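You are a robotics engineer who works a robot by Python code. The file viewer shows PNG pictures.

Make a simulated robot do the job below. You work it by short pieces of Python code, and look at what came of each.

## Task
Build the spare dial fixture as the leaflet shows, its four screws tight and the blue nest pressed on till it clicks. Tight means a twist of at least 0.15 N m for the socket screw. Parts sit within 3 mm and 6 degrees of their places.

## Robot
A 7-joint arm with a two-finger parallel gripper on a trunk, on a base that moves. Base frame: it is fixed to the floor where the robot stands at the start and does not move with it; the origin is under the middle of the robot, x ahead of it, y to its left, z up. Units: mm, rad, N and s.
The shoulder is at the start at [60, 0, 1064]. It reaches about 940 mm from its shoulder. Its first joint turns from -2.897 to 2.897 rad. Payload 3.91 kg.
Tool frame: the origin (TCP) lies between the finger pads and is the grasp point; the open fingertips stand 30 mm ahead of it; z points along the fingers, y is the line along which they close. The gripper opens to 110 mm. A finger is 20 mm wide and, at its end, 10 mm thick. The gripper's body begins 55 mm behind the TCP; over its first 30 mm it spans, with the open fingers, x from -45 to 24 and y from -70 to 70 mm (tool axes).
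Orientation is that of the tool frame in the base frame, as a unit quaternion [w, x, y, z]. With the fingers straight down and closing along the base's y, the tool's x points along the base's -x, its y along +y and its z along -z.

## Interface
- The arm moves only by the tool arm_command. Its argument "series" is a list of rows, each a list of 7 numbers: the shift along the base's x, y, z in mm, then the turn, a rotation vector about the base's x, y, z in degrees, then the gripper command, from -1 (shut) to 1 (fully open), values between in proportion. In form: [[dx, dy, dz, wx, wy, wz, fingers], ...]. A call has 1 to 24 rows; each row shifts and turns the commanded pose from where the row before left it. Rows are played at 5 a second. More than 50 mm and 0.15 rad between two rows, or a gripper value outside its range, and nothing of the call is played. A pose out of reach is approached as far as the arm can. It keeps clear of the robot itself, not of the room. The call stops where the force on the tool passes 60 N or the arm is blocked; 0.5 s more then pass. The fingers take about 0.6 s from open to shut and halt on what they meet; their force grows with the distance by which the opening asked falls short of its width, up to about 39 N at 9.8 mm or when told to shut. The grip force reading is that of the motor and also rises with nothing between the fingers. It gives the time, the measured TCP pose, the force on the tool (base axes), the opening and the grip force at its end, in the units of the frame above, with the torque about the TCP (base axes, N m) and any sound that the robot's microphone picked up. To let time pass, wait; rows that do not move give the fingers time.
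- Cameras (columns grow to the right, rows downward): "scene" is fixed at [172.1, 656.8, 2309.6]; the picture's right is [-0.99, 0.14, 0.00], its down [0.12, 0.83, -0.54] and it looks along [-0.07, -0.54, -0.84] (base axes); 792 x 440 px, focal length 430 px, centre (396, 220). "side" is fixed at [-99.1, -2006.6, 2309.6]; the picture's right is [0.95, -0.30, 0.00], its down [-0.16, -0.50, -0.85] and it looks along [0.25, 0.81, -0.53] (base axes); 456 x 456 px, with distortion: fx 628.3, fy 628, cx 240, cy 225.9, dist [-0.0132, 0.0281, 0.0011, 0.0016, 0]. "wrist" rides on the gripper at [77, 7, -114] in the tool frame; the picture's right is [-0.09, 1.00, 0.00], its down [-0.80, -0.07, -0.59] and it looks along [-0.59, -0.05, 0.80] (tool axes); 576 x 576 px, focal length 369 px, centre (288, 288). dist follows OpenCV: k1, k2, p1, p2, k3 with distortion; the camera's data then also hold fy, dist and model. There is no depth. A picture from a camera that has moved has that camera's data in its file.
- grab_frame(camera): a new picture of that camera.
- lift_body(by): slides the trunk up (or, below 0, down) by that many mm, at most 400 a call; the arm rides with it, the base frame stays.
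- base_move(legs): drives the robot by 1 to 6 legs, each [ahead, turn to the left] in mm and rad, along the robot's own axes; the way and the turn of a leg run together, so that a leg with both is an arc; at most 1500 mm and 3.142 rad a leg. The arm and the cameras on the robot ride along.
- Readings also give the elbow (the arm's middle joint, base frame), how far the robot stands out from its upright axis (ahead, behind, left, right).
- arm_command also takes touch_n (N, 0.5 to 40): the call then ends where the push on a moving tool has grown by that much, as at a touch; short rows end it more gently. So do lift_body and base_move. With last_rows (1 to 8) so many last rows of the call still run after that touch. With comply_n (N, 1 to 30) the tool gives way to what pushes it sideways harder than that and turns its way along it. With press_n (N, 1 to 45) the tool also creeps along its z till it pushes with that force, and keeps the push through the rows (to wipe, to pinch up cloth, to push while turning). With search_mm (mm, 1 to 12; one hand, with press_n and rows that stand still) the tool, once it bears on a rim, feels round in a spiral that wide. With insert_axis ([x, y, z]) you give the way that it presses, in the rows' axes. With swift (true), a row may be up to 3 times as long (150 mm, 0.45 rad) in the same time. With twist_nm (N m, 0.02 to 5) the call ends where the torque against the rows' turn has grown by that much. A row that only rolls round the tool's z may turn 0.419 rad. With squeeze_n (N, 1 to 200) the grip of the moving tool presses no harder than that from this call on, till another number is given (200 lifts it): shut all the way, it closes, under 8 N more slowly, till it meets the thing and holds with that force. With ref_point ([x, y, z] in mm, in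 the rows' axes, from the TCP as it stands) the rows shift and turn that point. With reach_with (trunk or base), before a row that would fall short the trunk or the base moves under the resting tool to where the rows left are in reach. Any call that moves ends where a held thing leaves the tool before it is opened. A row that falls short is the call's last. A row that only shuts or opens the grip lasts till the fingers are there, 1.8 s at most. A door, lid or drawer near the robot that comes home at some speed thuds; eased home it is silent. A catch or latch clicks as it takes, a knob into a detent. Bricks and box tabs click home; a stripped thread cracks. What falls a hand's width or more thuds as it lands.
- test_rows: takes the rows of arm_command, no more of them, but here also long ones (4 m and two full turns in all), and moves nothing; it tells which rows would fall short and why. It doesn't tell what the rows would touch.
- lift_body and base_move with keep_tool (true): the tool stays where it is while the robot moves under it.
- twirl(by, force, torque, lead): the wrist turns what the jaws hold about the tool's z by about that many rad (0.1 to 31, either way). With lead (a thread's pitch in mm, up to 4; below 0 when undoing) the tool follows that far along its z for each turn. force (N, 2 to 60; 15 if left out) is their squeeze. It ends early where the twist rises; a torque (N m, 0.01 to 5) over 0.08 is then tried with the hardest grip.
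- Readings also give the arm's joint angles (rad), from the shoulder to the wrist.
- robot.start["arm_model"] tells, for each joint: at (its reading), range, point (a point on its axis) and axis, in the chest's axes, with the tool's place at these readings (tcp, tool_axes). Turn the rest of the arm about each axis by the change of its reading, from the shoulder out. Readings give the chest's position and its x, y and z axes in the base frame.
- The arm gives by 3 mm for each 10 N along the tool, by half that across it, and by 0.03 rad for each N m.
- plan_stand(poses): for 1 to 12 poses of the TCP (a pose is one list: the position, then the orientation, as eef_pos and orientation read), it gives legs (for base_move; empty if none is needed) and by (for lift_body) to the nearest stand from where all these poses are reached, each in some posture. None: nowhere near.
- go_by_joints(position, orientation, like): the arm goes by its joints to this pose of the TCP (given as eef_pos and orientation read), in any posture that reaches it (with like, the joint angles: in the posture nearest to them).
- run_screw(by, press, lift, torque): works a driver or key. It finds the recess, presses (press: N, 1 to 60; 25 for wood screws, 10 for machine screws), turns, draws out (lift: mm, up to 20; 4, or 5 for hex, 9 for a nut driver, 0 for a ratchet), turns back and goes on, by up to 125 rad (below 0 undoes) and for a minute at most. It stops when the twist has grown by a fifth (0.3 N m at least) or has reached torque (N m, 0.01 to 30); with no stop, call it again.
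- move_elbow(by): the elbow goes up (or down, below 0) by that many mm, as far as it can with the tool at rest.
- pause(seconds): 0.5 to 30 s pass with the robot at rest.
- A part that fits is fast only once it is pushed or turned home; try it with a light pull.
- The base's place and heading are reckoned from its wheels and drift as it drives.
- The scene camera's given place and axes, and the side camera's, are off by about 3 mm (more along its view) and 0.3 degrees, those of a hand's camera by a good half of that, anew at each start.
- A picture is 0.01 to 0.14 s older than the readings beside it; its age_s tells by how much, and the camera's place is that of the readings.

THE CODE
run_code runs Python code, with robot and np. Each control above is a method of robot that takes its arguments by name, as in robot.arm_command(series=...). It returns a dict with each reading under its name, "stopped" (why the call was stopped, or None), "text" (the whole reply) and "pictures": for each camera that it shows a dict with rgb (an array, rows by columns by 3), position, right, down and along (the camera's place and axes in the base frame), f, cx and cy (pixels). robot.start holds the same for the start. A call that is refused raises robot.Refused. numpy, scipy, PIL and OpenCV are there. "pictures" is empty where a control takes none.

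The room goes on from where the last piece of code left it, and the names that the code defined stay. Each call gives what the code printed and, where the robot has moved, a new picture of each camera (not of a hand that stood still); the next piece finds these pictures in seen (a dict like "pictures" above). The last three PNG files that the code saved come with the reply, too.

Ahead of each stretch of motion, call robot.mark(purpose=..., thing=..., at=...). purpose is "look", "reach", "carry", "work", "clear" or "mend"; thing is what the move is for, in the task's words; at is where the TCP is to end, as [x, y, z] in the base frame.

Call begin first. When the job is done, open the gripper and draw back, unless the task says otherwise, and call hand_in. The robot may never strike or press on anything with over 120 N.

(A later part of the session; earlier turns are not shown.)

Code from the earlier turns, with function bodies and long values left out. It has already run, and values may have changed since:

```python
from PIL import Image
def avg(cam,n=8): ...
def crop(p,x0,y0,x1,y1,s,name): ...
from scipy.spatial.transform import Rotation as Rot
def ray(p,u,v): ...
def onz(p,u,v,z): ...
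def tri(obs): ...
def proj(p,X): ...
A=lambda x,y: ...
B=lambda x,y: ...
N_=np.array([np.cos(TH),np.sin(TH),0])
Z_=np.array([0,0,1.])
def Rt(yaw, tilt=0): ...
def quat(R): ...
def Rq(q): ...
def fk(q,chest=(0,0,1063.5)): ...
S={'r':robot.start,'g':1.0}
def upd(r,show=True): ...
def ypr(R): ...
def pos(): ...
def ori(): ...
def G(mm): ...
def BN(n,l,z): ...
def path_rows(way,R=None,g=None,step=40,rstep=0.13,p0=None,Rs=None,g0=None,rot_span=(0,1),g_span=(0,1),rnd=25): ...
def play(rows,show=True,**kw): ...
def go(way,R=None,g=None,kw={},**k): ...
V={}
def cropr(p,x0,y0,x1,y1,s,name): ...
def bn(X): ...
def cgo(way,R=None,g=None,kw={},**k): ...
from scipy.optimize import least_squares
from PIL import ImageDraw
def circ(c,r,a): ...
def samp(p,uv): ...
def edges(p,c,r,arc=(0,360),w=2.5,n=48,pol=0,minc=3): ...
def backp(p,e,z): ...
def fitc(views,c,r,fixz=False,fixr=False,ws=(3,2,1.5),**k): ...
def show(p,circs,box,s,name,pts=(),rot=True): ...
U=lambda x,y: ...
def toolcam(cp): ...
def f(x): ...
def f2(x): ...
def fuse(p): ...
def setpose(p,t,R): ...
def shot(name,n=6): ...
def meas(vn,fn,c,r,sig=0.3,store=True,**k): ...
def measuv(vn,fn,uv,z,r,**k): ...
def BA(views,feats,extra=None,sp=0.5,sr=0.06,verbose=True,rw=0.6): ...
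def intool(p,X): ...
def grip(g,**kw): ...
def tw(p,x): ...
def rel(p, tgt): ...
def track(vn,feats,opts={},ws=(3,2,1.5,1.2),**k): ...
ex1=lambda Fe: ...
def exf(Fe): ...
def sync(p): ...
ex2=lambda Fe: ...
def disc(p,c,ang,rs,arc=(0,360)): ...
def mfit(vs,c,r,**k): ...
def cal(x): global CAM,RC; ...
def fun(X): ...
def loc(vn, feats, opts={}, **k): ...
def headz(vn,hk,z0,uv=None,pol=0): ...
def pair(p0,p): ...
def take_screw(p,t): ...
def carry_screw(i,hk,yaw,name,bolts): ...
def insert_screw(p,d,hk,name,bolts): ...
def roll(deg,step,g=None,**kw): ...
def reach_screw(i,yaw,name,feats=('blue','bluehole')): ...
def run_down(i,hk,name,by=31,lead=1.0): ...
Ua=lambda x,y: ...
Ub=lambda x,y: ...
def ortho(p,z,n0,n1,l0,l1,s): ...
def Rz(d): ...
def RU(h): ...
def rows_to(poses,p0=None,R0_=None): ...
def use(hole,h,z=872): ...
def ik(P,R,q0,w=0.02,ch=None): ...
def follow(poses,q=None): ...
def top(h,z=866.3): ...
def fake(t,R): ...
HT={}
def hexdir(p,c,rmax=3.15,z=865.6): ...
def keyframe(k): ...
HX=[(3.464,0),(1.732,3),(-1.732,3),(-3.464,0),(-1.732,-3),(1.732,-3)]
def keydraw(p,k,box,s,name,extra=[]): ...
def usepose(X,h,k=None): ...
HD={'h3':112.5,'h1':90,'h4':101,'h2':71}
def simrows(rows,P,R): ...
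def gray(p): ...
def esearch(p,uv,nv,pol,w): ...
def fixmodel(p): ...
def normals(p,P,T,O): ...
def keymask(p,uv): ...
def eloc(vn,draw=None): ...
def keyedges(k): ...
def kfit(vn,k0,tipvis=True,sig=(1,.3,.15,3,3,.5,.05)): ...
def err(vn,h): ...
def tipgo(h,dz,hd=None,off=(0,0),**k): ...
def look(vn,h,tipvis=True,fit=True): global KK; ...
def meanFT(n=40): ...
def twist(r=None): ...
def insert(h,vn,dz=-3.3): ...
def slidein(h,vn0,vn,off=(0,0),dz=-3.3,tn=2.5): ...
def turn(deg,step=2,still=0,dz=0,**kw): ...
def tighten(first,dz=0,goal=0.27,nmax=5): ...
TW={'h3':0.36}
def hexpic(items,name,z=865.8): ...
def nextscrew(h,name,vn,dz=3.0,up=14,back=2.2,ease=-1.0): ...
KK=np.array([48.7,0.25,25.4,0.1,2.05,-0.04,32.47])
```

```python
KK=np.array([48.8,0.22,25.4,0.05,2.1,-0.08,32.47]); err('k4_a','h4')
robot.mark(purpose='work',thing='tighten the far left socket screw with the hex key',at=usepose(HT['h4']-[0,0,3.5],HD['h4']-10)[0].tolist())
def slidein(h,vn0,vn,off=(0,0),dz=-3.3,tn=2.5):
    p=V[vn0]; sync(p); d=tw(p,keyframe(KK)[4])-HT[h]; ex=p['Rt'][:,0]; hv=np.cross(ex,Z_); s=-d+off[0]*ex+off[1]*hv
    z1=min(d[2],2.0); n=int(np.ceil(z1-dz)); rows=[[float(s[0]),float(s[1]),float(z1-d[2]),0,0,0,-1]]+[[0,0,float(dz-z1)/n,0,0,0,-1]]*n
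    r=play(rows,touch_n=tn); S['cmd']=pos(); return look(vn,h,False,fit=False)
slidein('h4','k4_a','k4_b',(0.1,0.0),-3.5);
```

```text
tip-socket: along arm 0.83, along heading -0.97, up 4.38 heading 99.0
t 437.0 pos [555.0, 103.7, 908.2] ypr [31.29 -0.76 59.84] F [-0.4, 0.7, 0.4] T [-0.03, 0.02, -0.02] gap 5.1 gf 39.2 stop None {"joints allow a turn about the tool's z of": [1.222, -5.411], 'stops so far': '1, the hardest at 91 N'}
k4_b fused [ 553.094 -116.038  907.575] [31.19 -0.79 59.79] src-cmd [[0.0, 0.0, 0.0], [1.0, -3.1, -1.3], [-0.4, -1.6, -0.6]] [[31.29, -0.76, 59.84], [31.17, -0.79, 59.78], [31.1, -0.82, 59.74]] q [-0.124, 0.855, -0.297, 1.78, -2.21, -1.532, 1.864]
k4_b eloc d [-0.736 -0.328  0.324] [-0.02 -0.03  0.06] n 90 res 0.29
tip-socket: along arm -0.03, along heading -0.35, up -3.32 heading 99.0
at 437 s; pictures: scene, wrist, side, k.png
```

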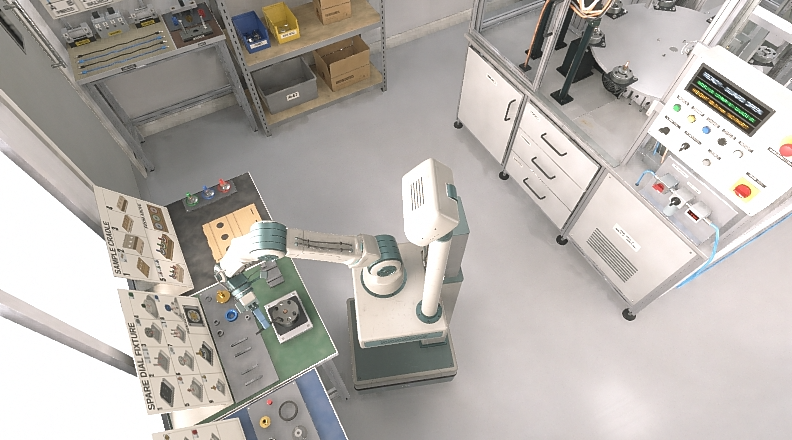

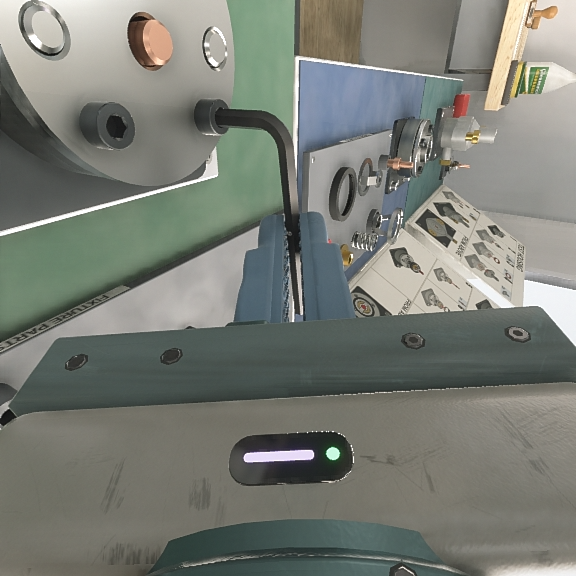

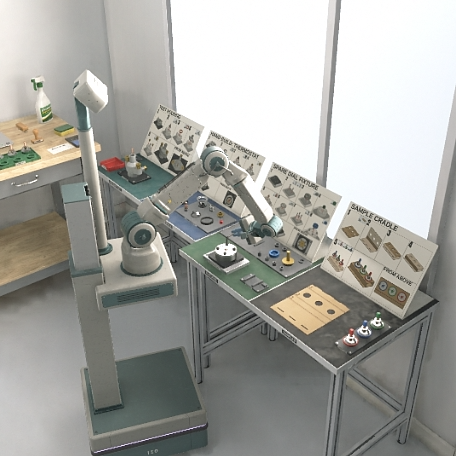

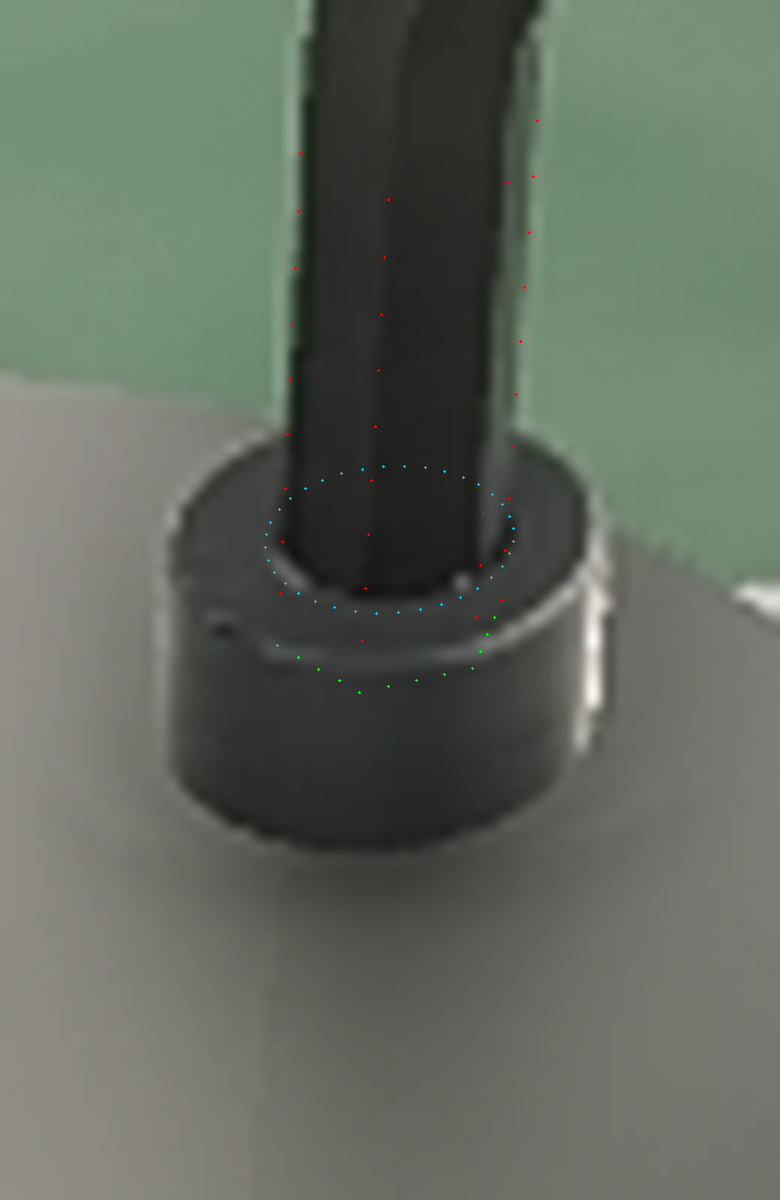

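```python
def twist(r=None):
    r=S['r'] if r is None else r; F=np.array(r.get('mean force',r['force'])); T=np.array(r['torque']); R=ori()
    d=-(R@keyframe(KK)[4])/1000; M=T+np.cross(d,F); ex=R[:,0]; hv=np.cross(ex,Z_)
    print('   twist about screw %.3f (pure %.2f) F along arm %.1f, along heading %.1f, up %.1f; bend %.2f %.2f'%(M[2],T[2],F@ex,F@hv,F[2],M@ex,M@hv)); return M[2]
sync(V['k4_b'])
TW['h4']=tighten(6,-0.4,goal=0.3,nmax=6)
look('k4_c','h4',False,fit=False);
print(kfit('k4_c',KK,False,sig=(1,.2,.3,1,3,1,.02)))
```

```text
t 437.9 pos [554.8, 97.2, 907.2] ypr [25.77 -1.2  60.22] F [-0.4, 0.6, 0.6] T [0.08, -0.03, 0.15] gap 5.1 gf 38.8 stop None {"joints allow a turn about the tool's z of": [1.222, -5.411], 'stops so far': '1, the hardest at 91 N'}
   twist about screw 0.183 (pure 0.15) F along arm 0.1, along heading 0.7, up 0.6; bend -0.02 -0.10
t 438.5 pos [555.4, 96.8, 907.6] ypr [23.58 -1.   60.15] F [-0.2, 1.1, 0.2] T [0.16, -0.16, 0.25] gap 5.1 gf 39.3 stop None {"joints allow a turn about the tool's z of": [1.222, -5.411], 'stops so far': '1, the hardest at 91 N'}
   twist about screw 0.308 (pure 0.25) F along arm -0.3, along heading 1.1, up 0.2; bend -0.03 -0.21
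k4_c fused [ 550.46  -122.511  907.107] [23.54 -0.99 60.15] src-cmd [[0.5, 2.4, 0.1], [1.6, -0.3, -0.6], [-1.1, 0.5, -0.7]] [[23.58, -1.0, 60.15], [23.49, -0.99, 60.15], [23.56, -0.99, 60.14]] q [-0.098, 0.831, -0.307, 1.85, -2.124, -1.489, 1.866]
k4_c eloc d [-0.538  0.239  0.352] [-0.   -0.03  0.29] n 91 res 0.2
tip-socket: along arm 0.17, along heading 0.56, up -3.80 heading 91.6
k4_c key [48.82  0.31 25.41 -0.66  3.28 -0.62 32.47] tip [ 49.372 -28.167  39.154] n 50 0 res 0.21
[48.818  0.311 25.408 -0.661  3.284 -0.619 32.47 ]
at 438 s; pictures: scene, wrist, side, k.png
```

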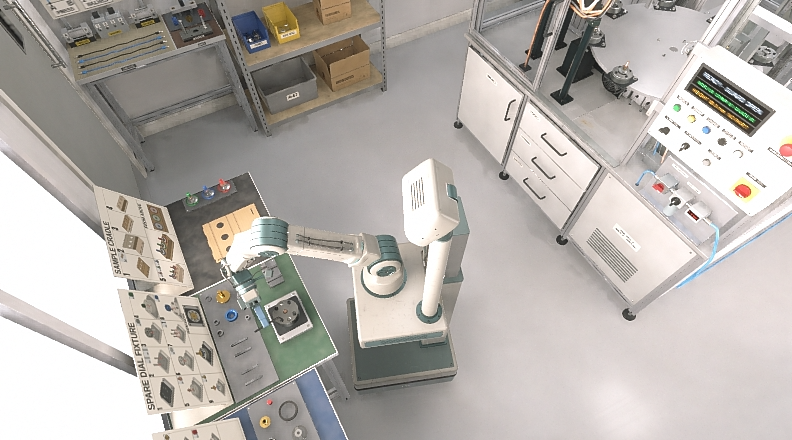

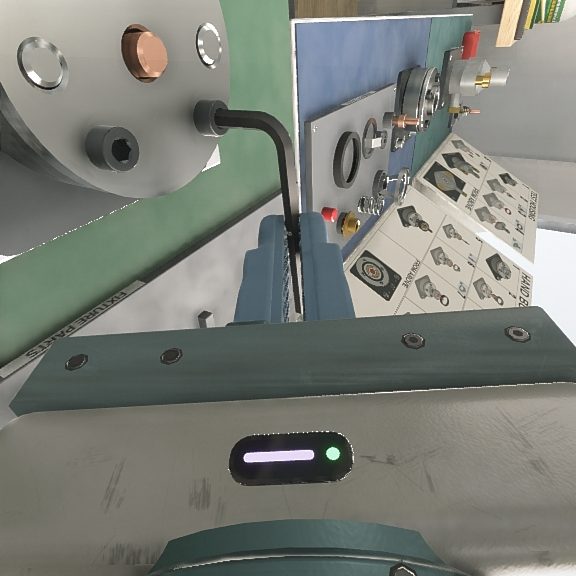

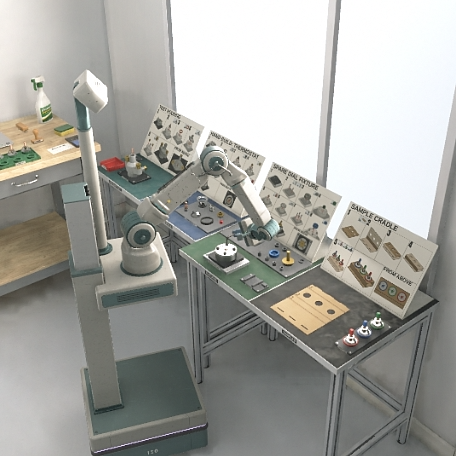

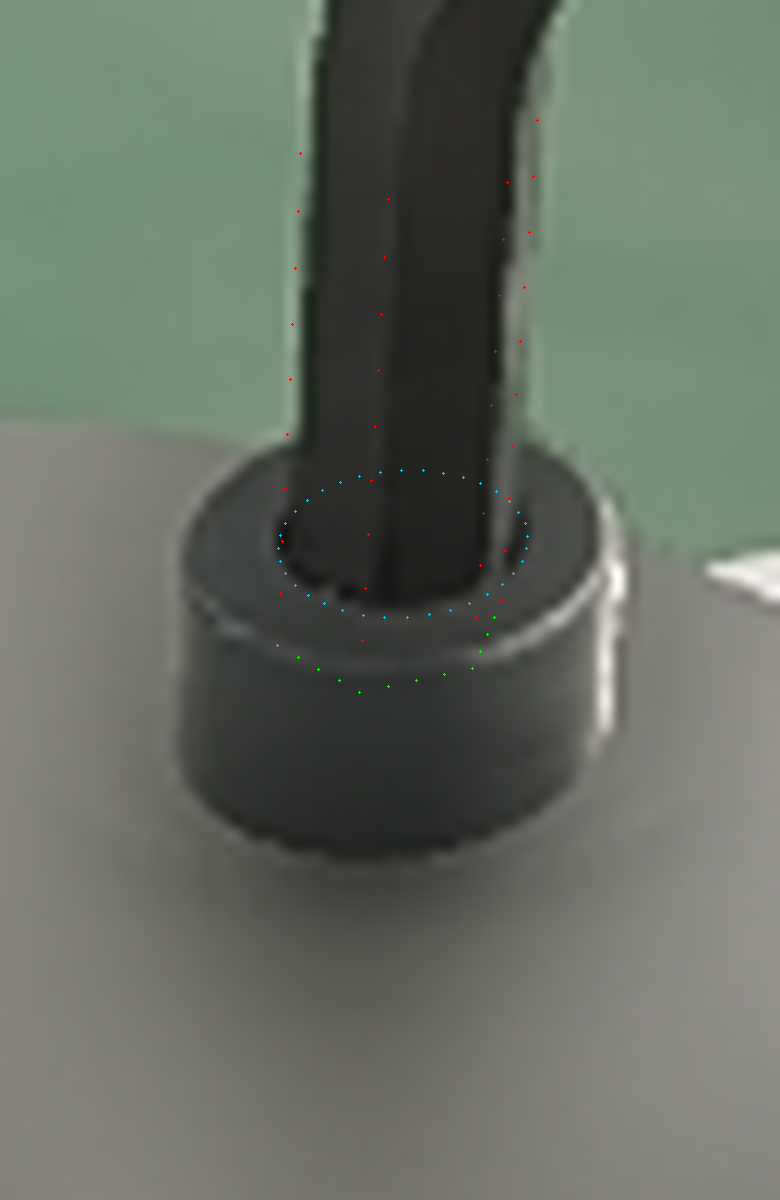

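```python
def loads():
    r=S['r']; F=np.array(r.get('mean force',r['force'])); T=np.array(r['torque']); R=ori()
    M=T+np.cross(-(R@keyframe(KK)[4])/1000,F); ex=R[:,0]*[1,1,0]; ex/=np.linalg.norm(ex); return F,M,ex,np.cross(ex,Z_)
def tstep(deg=2,Ft=3.2,n=1):
    F,M,ex,hv=loads(); ref=S['cR']@keyframe(KK)[4]
    w=np.clip(5*(M@hv),-1.1,1.1)*hv+np.clip(4*(M@ex),-.6,.6)*ex-deg*Z_
    s=-np.clip((Ft-F@hv)/3,-.5,.8)*hv+np.clip((F@ex+1)/4,-.5,.5)*ex
    r=play([[*map(float,s/n),*map(float,w/n),-1]]*n,ref_point=ref.tolist())
    Q=Rot.from_rotvec(np.radians(w)).as_matrix(); S['cmd']=S['cmd']+s+ref-Q@ref; S['cR']=Q@S['cR']; return twist(r)
for i in range(2):
    M=tstep(2)
    if M>0.42: break
look('k4_d','h4',False,fit=False);
print(kfit('k4_d',KK,False,sig=(1,.2,.3,1,3,1,.02)))
```

```text
t 438.9 pos [554.9, 94.2, 907.4] ypr [21.8  -1.73 60.21] F [0.1, 4.0, 2.8] T [0.12, -0.06, 0.15] gap 5.1 gf 38.7 stop None {"joints allow a turn about the tool's z of": [1.222, -5.411], 'stops so far': '1, the hardest at 91 N'}
   twist about screw 0.359 (pure 0.15) F along arm -1.7, along heading 3.7, up 2.8; bend 0.13 -0.16
t 439.5 pos [553.5, 92.9, 907.9] ypr [19.6  -2.85 59.4 ] F [2.5, 3.9, -1.7] T [0.14, -0.16, 0.13] gap 5.1 gf 39.1 stop None {"joints allow a turn about the tool's z of": [1.222, -5.411], 'stops so far': '1, the hardest at 91 N'}
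   twist about screw 0.337 (pure 0.13) F along arm -3.6, along heading 2.8, up -1.7; bend 0.00 0.05
k4_d fused [ 547.869 -124.63   907.839] [19.61 -2.87 59.37] src-cmd [[0.2, 3.0, -1.3], [2.4, 1.4, -0.9], [-0.4, 2.5, -1.8]] [[19.6, -2.85, 59.4], [19.62, -2.92, 59.37], [19.62, -2.85, 59.35]] q [-0.087, 0.801, -0.311, 1.908, -2.072, -1.442, 1.833]
k4_d eloc d [-0.148  0.136  0.64 ] [ 0.   -0.01  0.18] n 89 res 0.13
tip-socket: along arm -0.36, along heading 1.12, up -4.61 heading 87.5
k4_d key [48.87  0.24 25.4  -0.74  4.21 -0.3  32.47] tip [ 49.797 -27.951  38.368] n 54 0 res 0.19
[48.873  0.242 25.395 -0.744  4.212 -0.305 32.47 ]
at 439 s; pictures: scene, wrist, side, k.png
```

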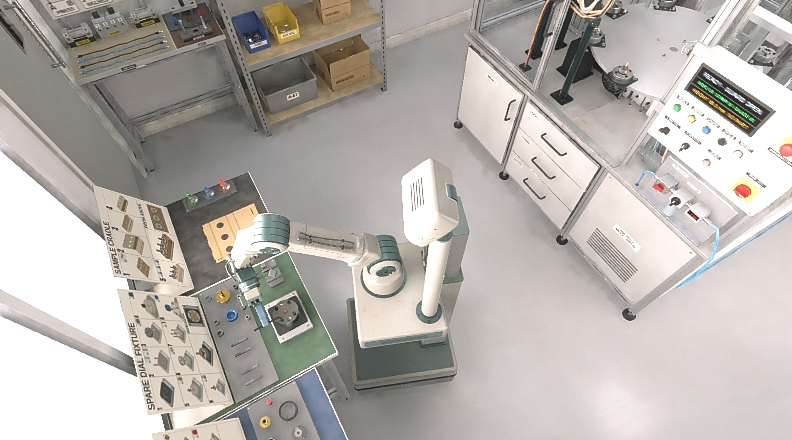

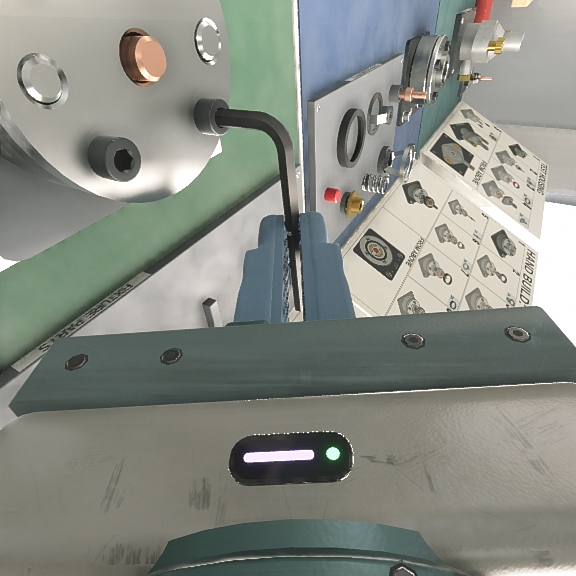

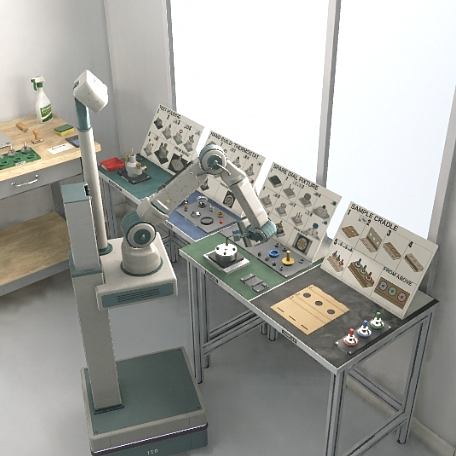

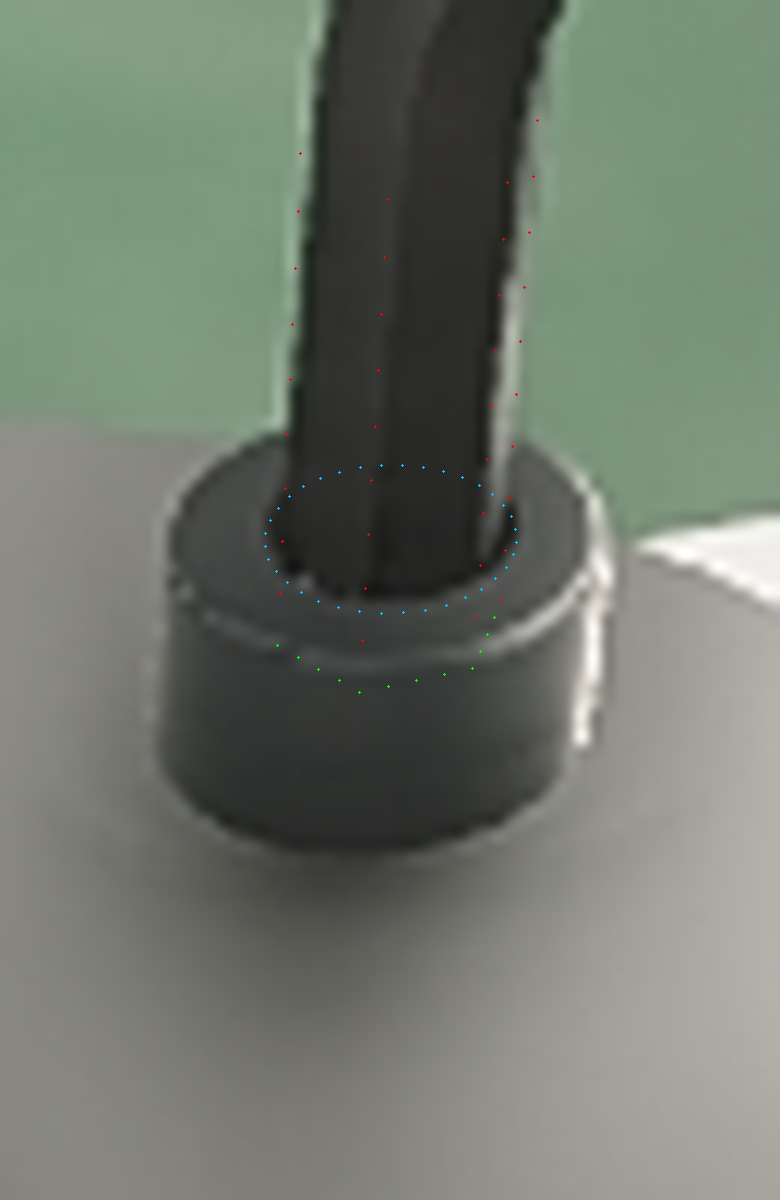

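```python
TW['h4']=0.34
KK=np.array([48.85,0.22,25.4,0.0,3.8,-0.1,32.47]); err('k4_d','h4')
sync(V['k4_d']); HD['h2']=70
nextscrew('h2','near right','k2_a',3.5,ease=-1.3)
print(kfit('k2_a',KK,True,sig=(.5,.2,.05,1,1,.3,.02)))
hexpic([('k_a','h1'),('k2_a','h1'),('k2_a','h4'),('k2_a','h3')],'o1.png')
```

```text
tip-socket: along arm 0.09, along heading -0.13, up -3.90 heading 87.5
t 441.6 pos [533.5, 36.7, 919.7] ypr [ 4.63 -1.61 59.99] F [0.1, 0.3, -0.2] T [-0.02, 0.0, 0.02] gap 0.1 gf 30.2 stop stopped in row 9: the held thing left the tool; the commanded pose is now the measured one {"joints allow a turn about the tool's z of": [1.222, -5.411], 'stops so far': '1, the hardest at 91 N', 'stopped in row 9': 'the held thing left the tool; the commanded pose is now the measured one'}
k2_a fused [ 508.365 -169.228  919.806] [ 4.59 -1.66 60.05] src-cmd [[17.6, 18.7, 4.9], [19.2, 16.7, 5.8], [18.4, 17.9, 4.4]] [[4.63, -1.61, 59.99], [4.63, -1.69, 60.05], [4.5, -1.68, 60.12]] q [0.019, 0.728, -0.377, 2.07, -1.984, -1.421, 1.806]
k2_a eloc d [-1.25  -0.329  0.321] [ 0.01  0.04 -0.13] n 145 res 0.27
tip-socket: along arm -9.01, along heading 17.28, up 9.05 heading 72.2
k2_a key [49.11  0.35 25.4   1.29  4.36  0.03 32.47] tip [ 50.19  -28.055  37.215] n 8 1 res 0.29
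[49.105  0.353 25.399  1.293  4.362  0.034 32.471]
at 442 s; pictures: scene, wrist, side, k.png, o1.png
```

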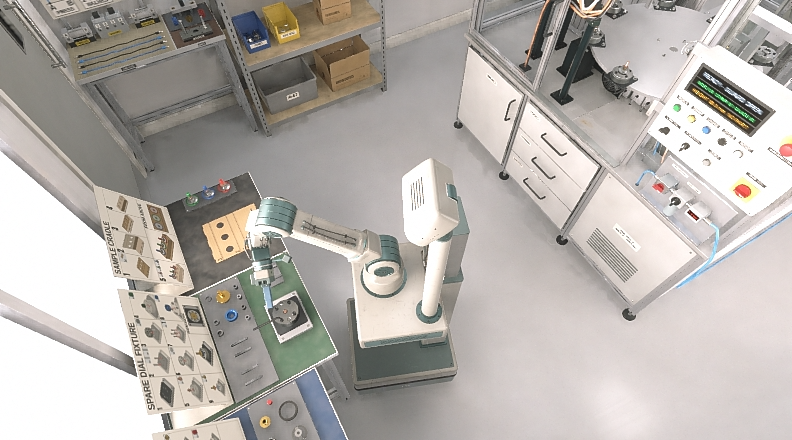

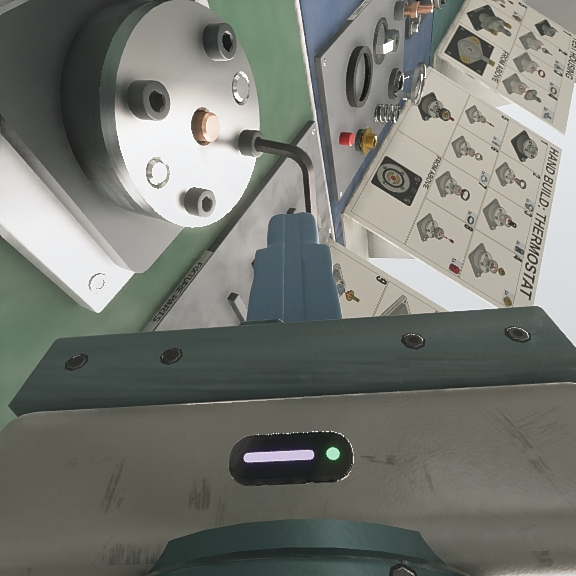

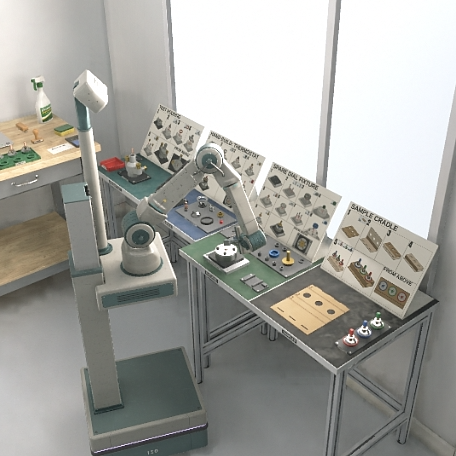

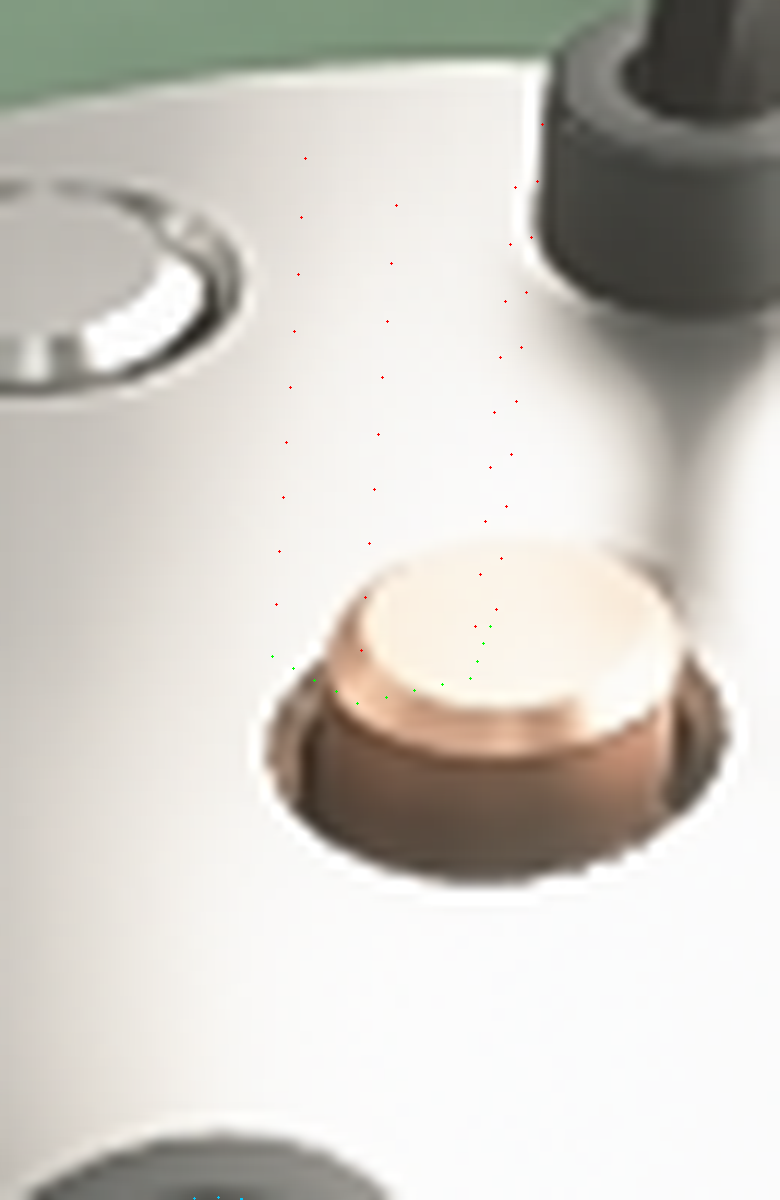

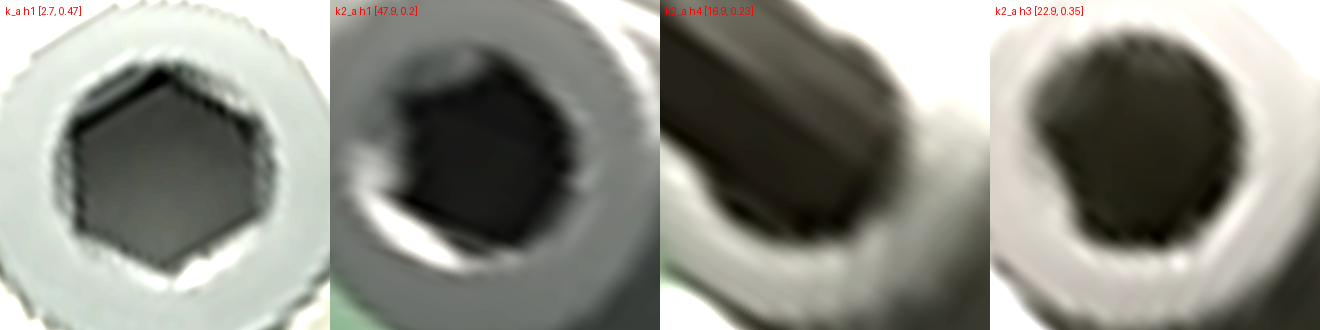

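```python
p=V['k2_a']
def wkey(x):
    # heading h, tilt about h, tilt about arm, tip dz, dx, dy -> world frame of key
    hv=Rz(x[0])@N_; ex=np.cross(Z_,hv); Q=Rot.from_rotvec(np.radians(x[1]*hv+x[2]*ex)).as_matrix()
    tip=HT['h4']+[x[4],x[5],x[3]]; es=Q@-Z_; return tip-32.47*es,Q@ex,es,Q@-hv,tip
def wdraw(p,x,box,s,name):
    o,ex,es,eu,tip=wkey(x); im=crop(p,*box,s,name); d=ImageDraw.Draw(im)
    def dots(a,b,n,col):
        for t in np.linspace(0,1,n):
            q=(proj(p,a+(b-a)*t)-box[:2])*s; d.ellipse([q[0]-1,q[1]-1,q[0]+1,q[1]+1],fill=col)
    for i,(a,b) in enumerate(HX[:4]):
        dots(o+13*es+a*ex+b*eu,tip-4*es+a*ex+b*eu,10,(255,0,0)); dots(o-13*ex-a*es+b*eu,o-92*ex-a*es+b*eu,25,(255,0,0))
    im.save(name)
X4=np.array([90,1,0,-4,0,0.])
wdraw(p,X4,(225,115,345,235),8,'k.png')
ps=avg('scene',8); 
for k in('position','right','down','along'): ps[k]=np.array(ps[k])
crop(ps,235,285,325,350,12,'o1.png'); print(proj(ps,wkey(X4)[0]),proj(ps,wkey(X4)[0]-92*wkey(X4)[1]))
crop(avg('side',8),200,215,290,285,12,'side.png')
```

```text
[277.169 318.437] [251.527 331.895]
at 443 s; pictures: k.png, o1.png, side.png
```

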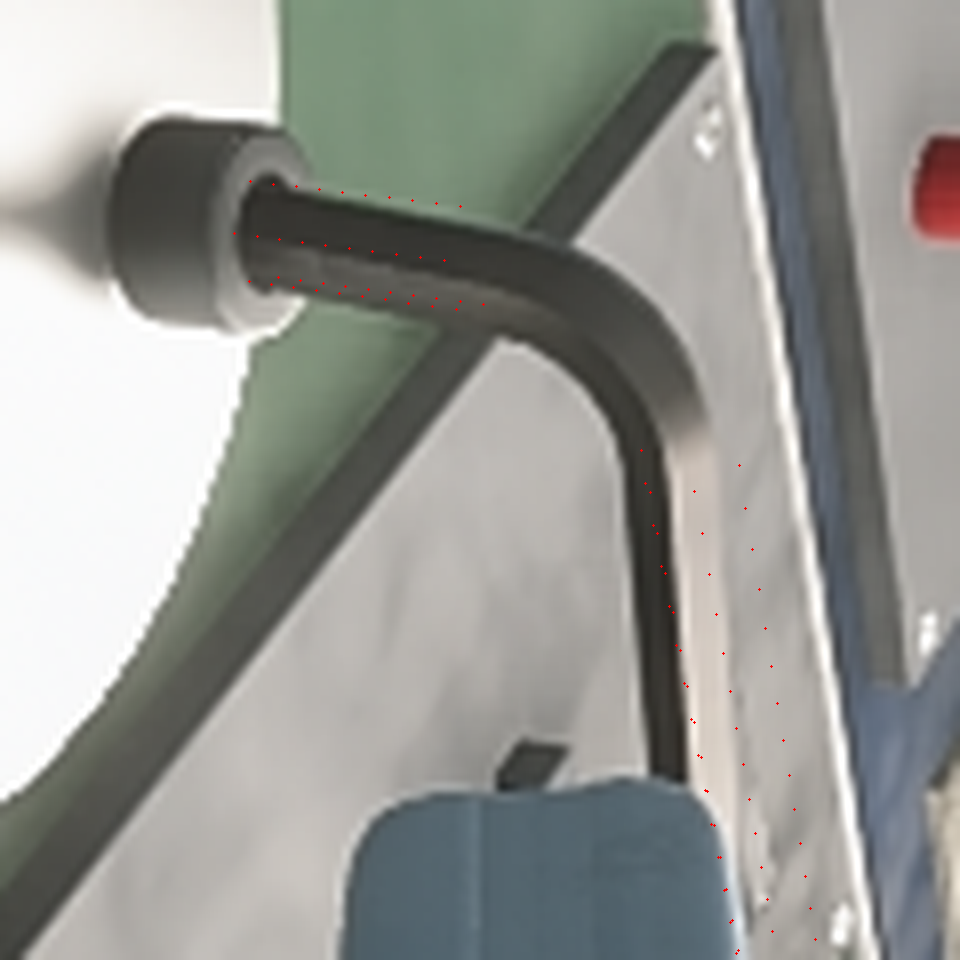

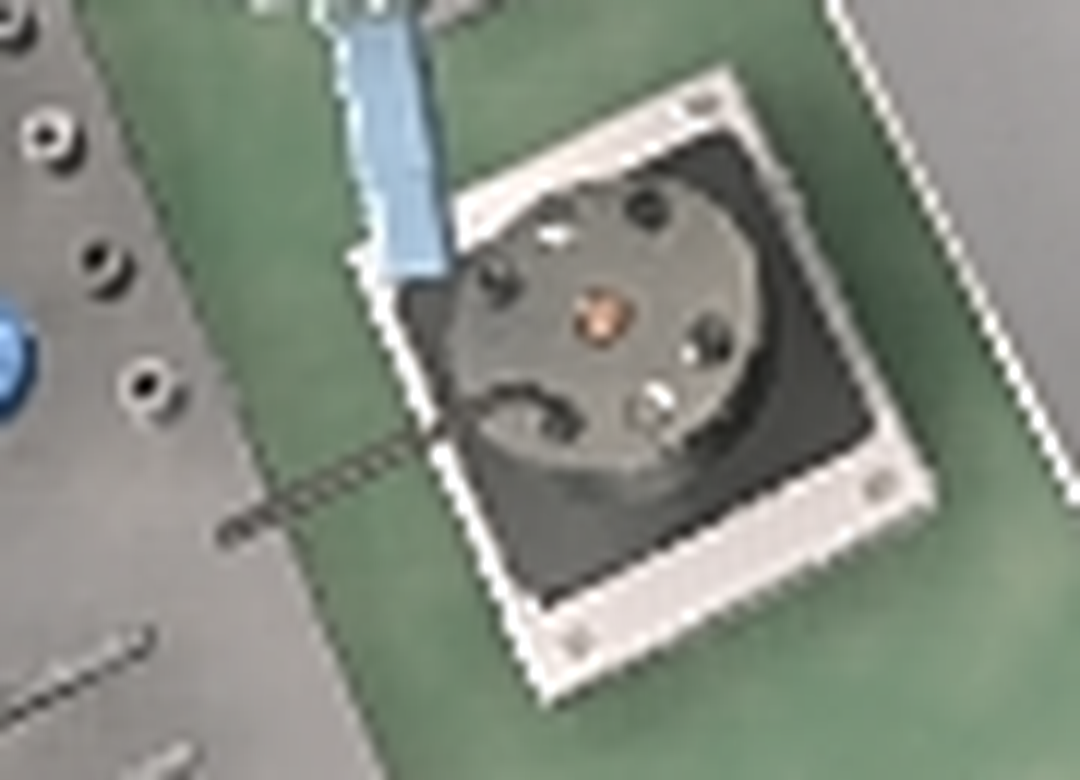

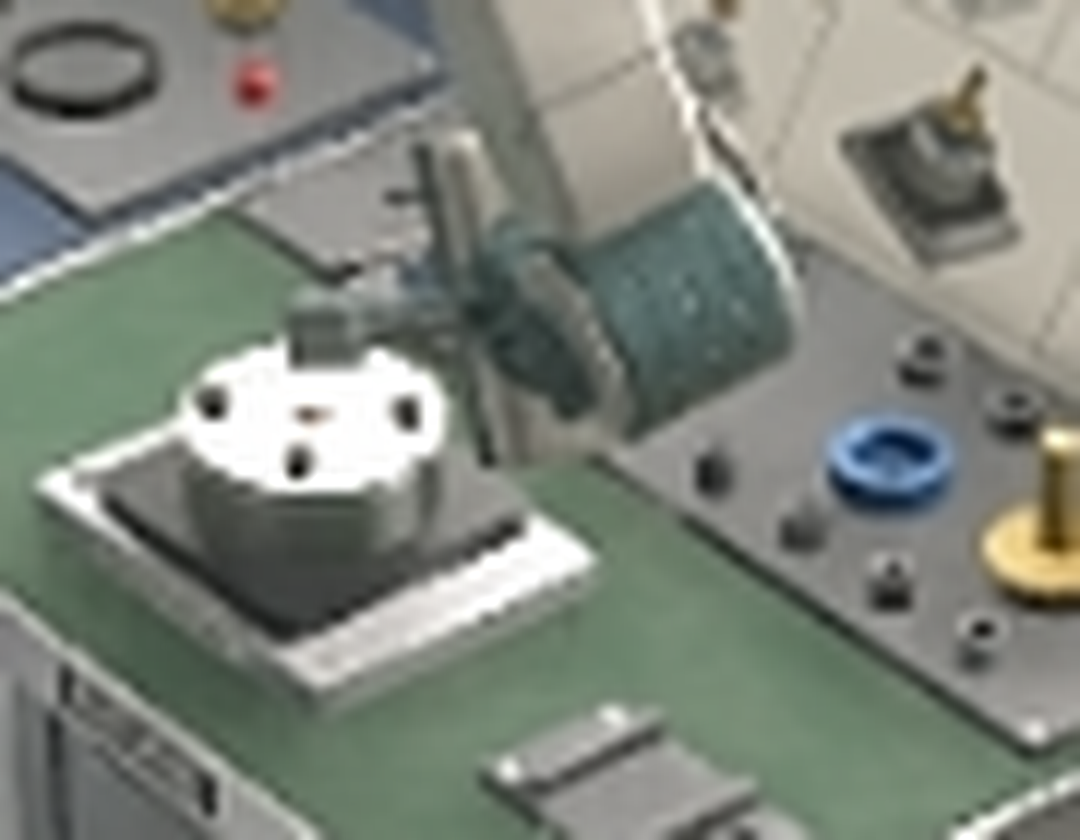

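```python
def wedges(x,p,tmax=36):
    o,ex,es,eu,tip=wkey(x); P=[];T=[];O=[];pol=[]
    for ts,A,ax,nx in[(np.linspace(7,19,10),tip,-es,ex),(np.linspace(14,tmax,14),o,-ex,-es)]:
        for t in ts:
            c=A+t*ax; side=np.cross(ax,c-p['position']); side/=np.linalg.norm(side)
            vs=[a*nx+b*eu for a,b in HX]
            for sg in(-1,1):
                v=max(vs,key=lambda v:sg*(v@side)); P.append(c+v);T.append(ax);O.append(sg*side);pol.append(0)
    return [np.array(a) for a in(P,T,O,pol)]
def wfit(vns,x0,sig=(2,4,2,.5,.15,.15),ws=(3,2,1.5,1.2),tmax={}):
    x=x0.copy()
    for w in ws:
        D=[]
        for vn in vns:
            p=V[vn]; tm=tmax.get(vn,36); P,T,O,pol=wedges(x,p,tm); uv,n=normals(p,P,T,O); e,ok=esearch(p,uv,n,pol,w); D.append((p,e,n,ok,tm))
        def f(y): return np.concatenate([(y-x0)/sig]+[((proj(p,wedges(y,p,tm)[0][ok])-e[ok])*n[ok]).sum(1)/.6 for p,e,n,ok,tm in D])
        s=least_squares(f,x,loss='cauchy'); x=s.x
    print('wfit',np.round(x,2),[d[3].sum() for d in D],'res',round(np.median(np.abs(s.fun[6:]))*.6,2)); return x
X4=wfit(['k2_a'],np.array([89,4.5,0,-3.8,0,0.]),tmax={'k2_a':38})
wdraw(V['k2_a'],X4,(225,115,345,235),8,'o1.png')
def grasppose(x,k):
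    o,ex,es,eu,tip=wkey(x); o2,ex2,es2,eu2,tip2=keyframe(k); R=np.array([ex,es,eu]).T@np.array([ex2,es2,eu2]); return tip-R@tip2,R
KG=np.array([47,0.2,25.0,0,0,0,32.47])
Tg,Rg=grasppose(X4,KG); print(bn(Tg),ypr(Rg),'body low',[np.round(bn(Tg+Rg@[x,-70,-55])) for x in(-45,24)])
sync(V['k2_a'])
robot.mark(purpose='mend',thing='hex key left standing in the far left screw',at=Tg.tolist())
cgo([Tg-16*Rg[:,2]],Rg,G(18),step=20,rstep=0.1)
p=shot('kr_a',8); eloc('kr_a')
X4=wfit(['k2_a','kr_a'],X4,tmax={'k2_a':38}); wdraw(p,X4,(190,80,340,260),6,'k.png')
```

```text
wfit [85.71  4.62 -1.14 -3.92  0.07 -0.01] [np.int64(47)] res 0.1
[ 549.624 -129.914  902.804] [18.03  4.61 61.14] body low [array([ 585., -215.,  865.]), array([ 517., -210.,  870.])]
t 444.7 pos [562.4, 75.7, 910.3] ypr [18.34  4.57 61.25] F [1.0, 0.2, 0.1] T [-0.01, 0.03, 0.0] gap 18.9 gf 0.0 stop None {"joints allow a turn about the tool's z of": [1.047, -5.585], 'stops so far': '1, the hardest at 91 N'}
   read-cmd [-0.373  0.663 -0.2  ] bn [ 549.112 -143.18   910.3  ]
kr_a fused [ 549.308 -143.408  910.898] [18.41  4.56 61.21] src-cmd [[-0.1, 0.8, -0.2], [1.1, 0.2, 0.5], [-0.7, 0.6, 0.9]] [[18.34, 4.57, 61.25], [18.44, 4.62, 61.2], [18.43, 4.48, 61.18]] q [-0.065, 0.841, -0.326, 1.831, -2.119, -1.529, 1.976]
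kr_a eloc d [-0.271  0.031  0.469] [-0.   -0.01  0.06] n 100 res 0.2
wfit [85.62  4.5  -0.52 -3.84  0.01 -0.4 ] [np.int64(47), np.int64(46)] res 0.2
at 445 s; pictures: scene, wrist, side, o1.png, k.png
```

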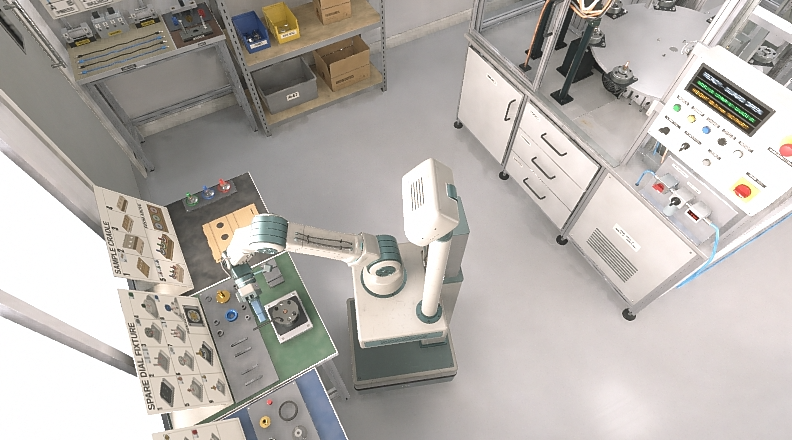

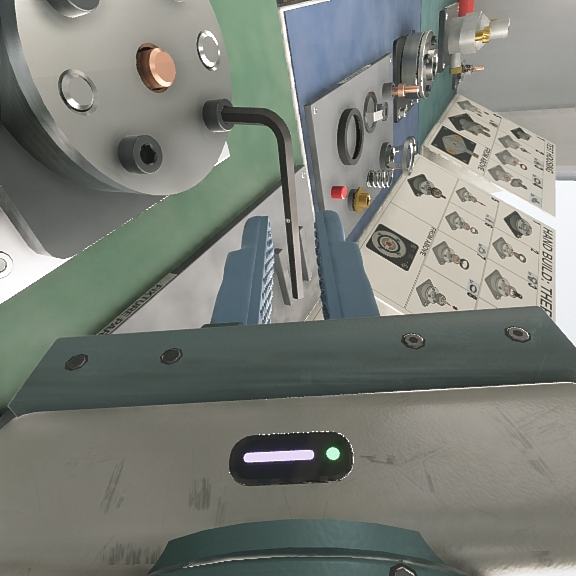

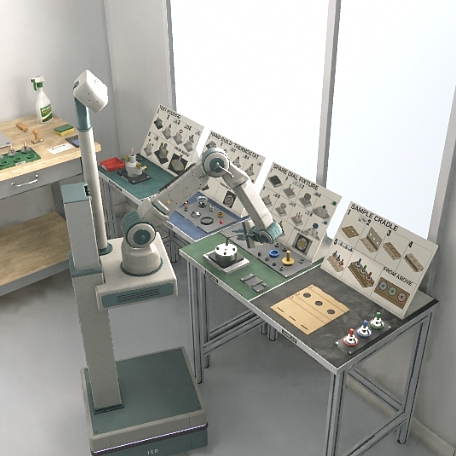

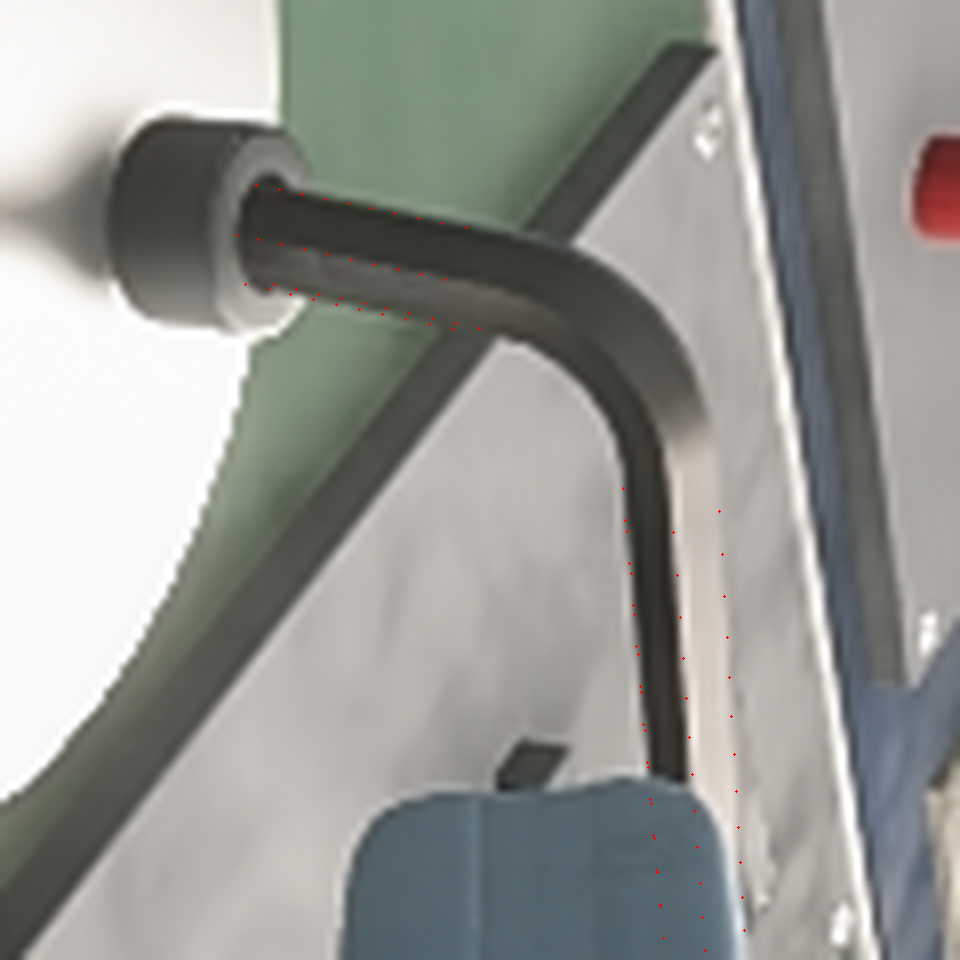

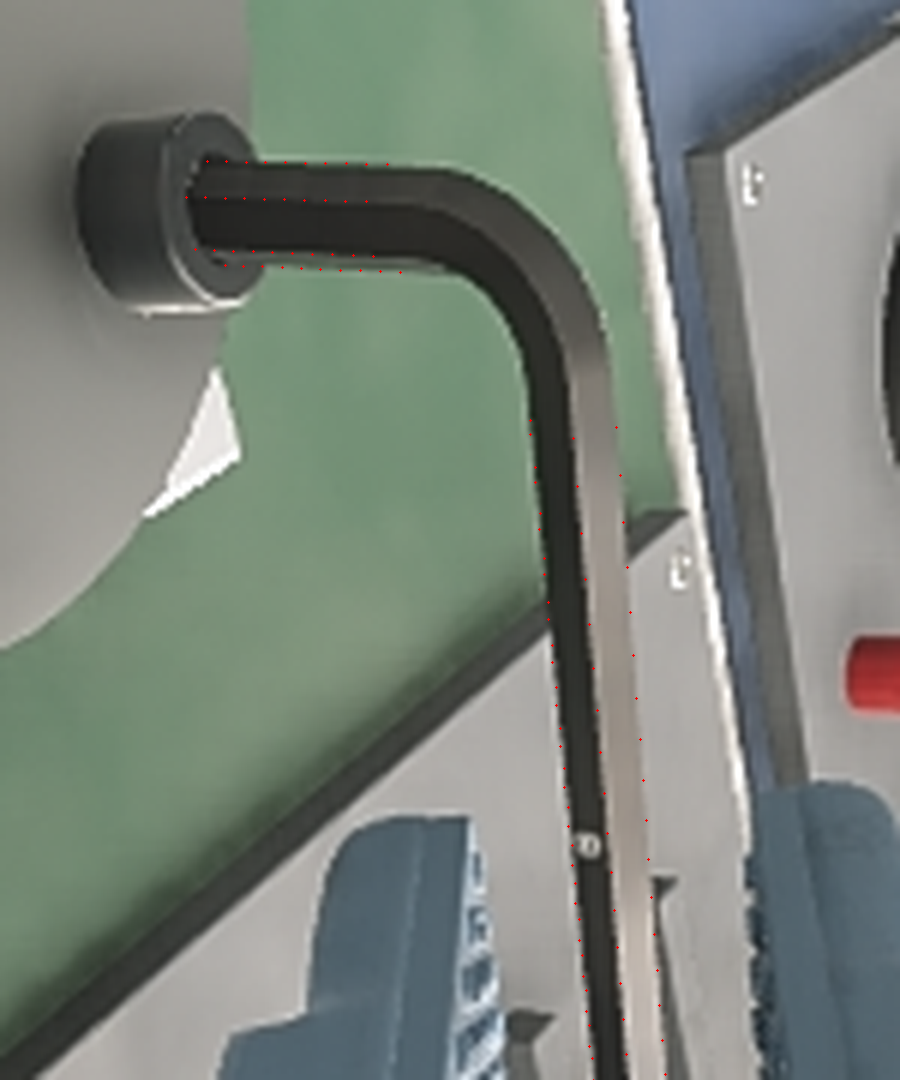

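```python
X4=wfit(['k2_a','kr_a'],X4,tmax={'k2_a':38,'kr_a':88})
Tg,Rg=grasppose(X4,KG); sync(V['kr_a'])
cgo([Tg],Rg,G(14),step=5,kw=dict(touch_n=3))
p=shot('kr_b',8); eloc('kr_b')
X4=wfit(['k2_a','kr_a','kr_b'],X4,tmax={'k2_a':38,'kr_a':88,'kr_b':85}); wdraw(p,X4,(190,80,340,320),5,'k.png')
o,ex,es,eu,tip=wkey(X4); print(intool(p,o-47*ex),intool(p,o),intool(p,tip))
```

```text
wfit [86.06  4.58 -0.61 -3.9  -0.04 -0.45] [np.int64(46), np.int64(48)] res 0.19
t 446.2 pos [558.2, 88.3, 902.6] ypr [18.31  4.66 60.69] F [0.7, -0.5, -0.1] T [-0.01, 0.01, 0.0] gap 15.6 gf 0.0 stop None {"joints allow a turn about the tool's z of": [1.047, -5.585], 'stops so far': '1, the hardest at 91 N'}
   read-cmd [ 0.561 -0.144 -0.469] bn [ 550.003 -129.928  902.6  ]
kr_b fused [ 549.802 -130.552  902.301] [18.33  4.71 60.72] src-cmd [[0.5, -0.3, -0.5], [1.4, -2.0, -0.6], [-1.1, -0.6, -1.3]] [[18.31, 4.66, 60.69], [18.28, 4.73, 60.75], [18.39, 4.74, 60.73]] q [-0.084, 0.846, -0.318, 1.852, -2.1, -1.497, 1.969]
kr_b eloc d [-0.263  0.181  0.547] [-0.   -0.02  0.05] n 95 res 0.24
wfit [86.68  4.93 -0.17 -3.96 -0.09 -0.54] [np.int64(47), np.int64(48), np.int64(46)] res 0.19
[-0.073  0.77  26.37 ] [46.924  0.7   25.855] [ 47.056 -27.588  41.796]
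at 446 s; pictures: scene, wrist, side, k.png
```

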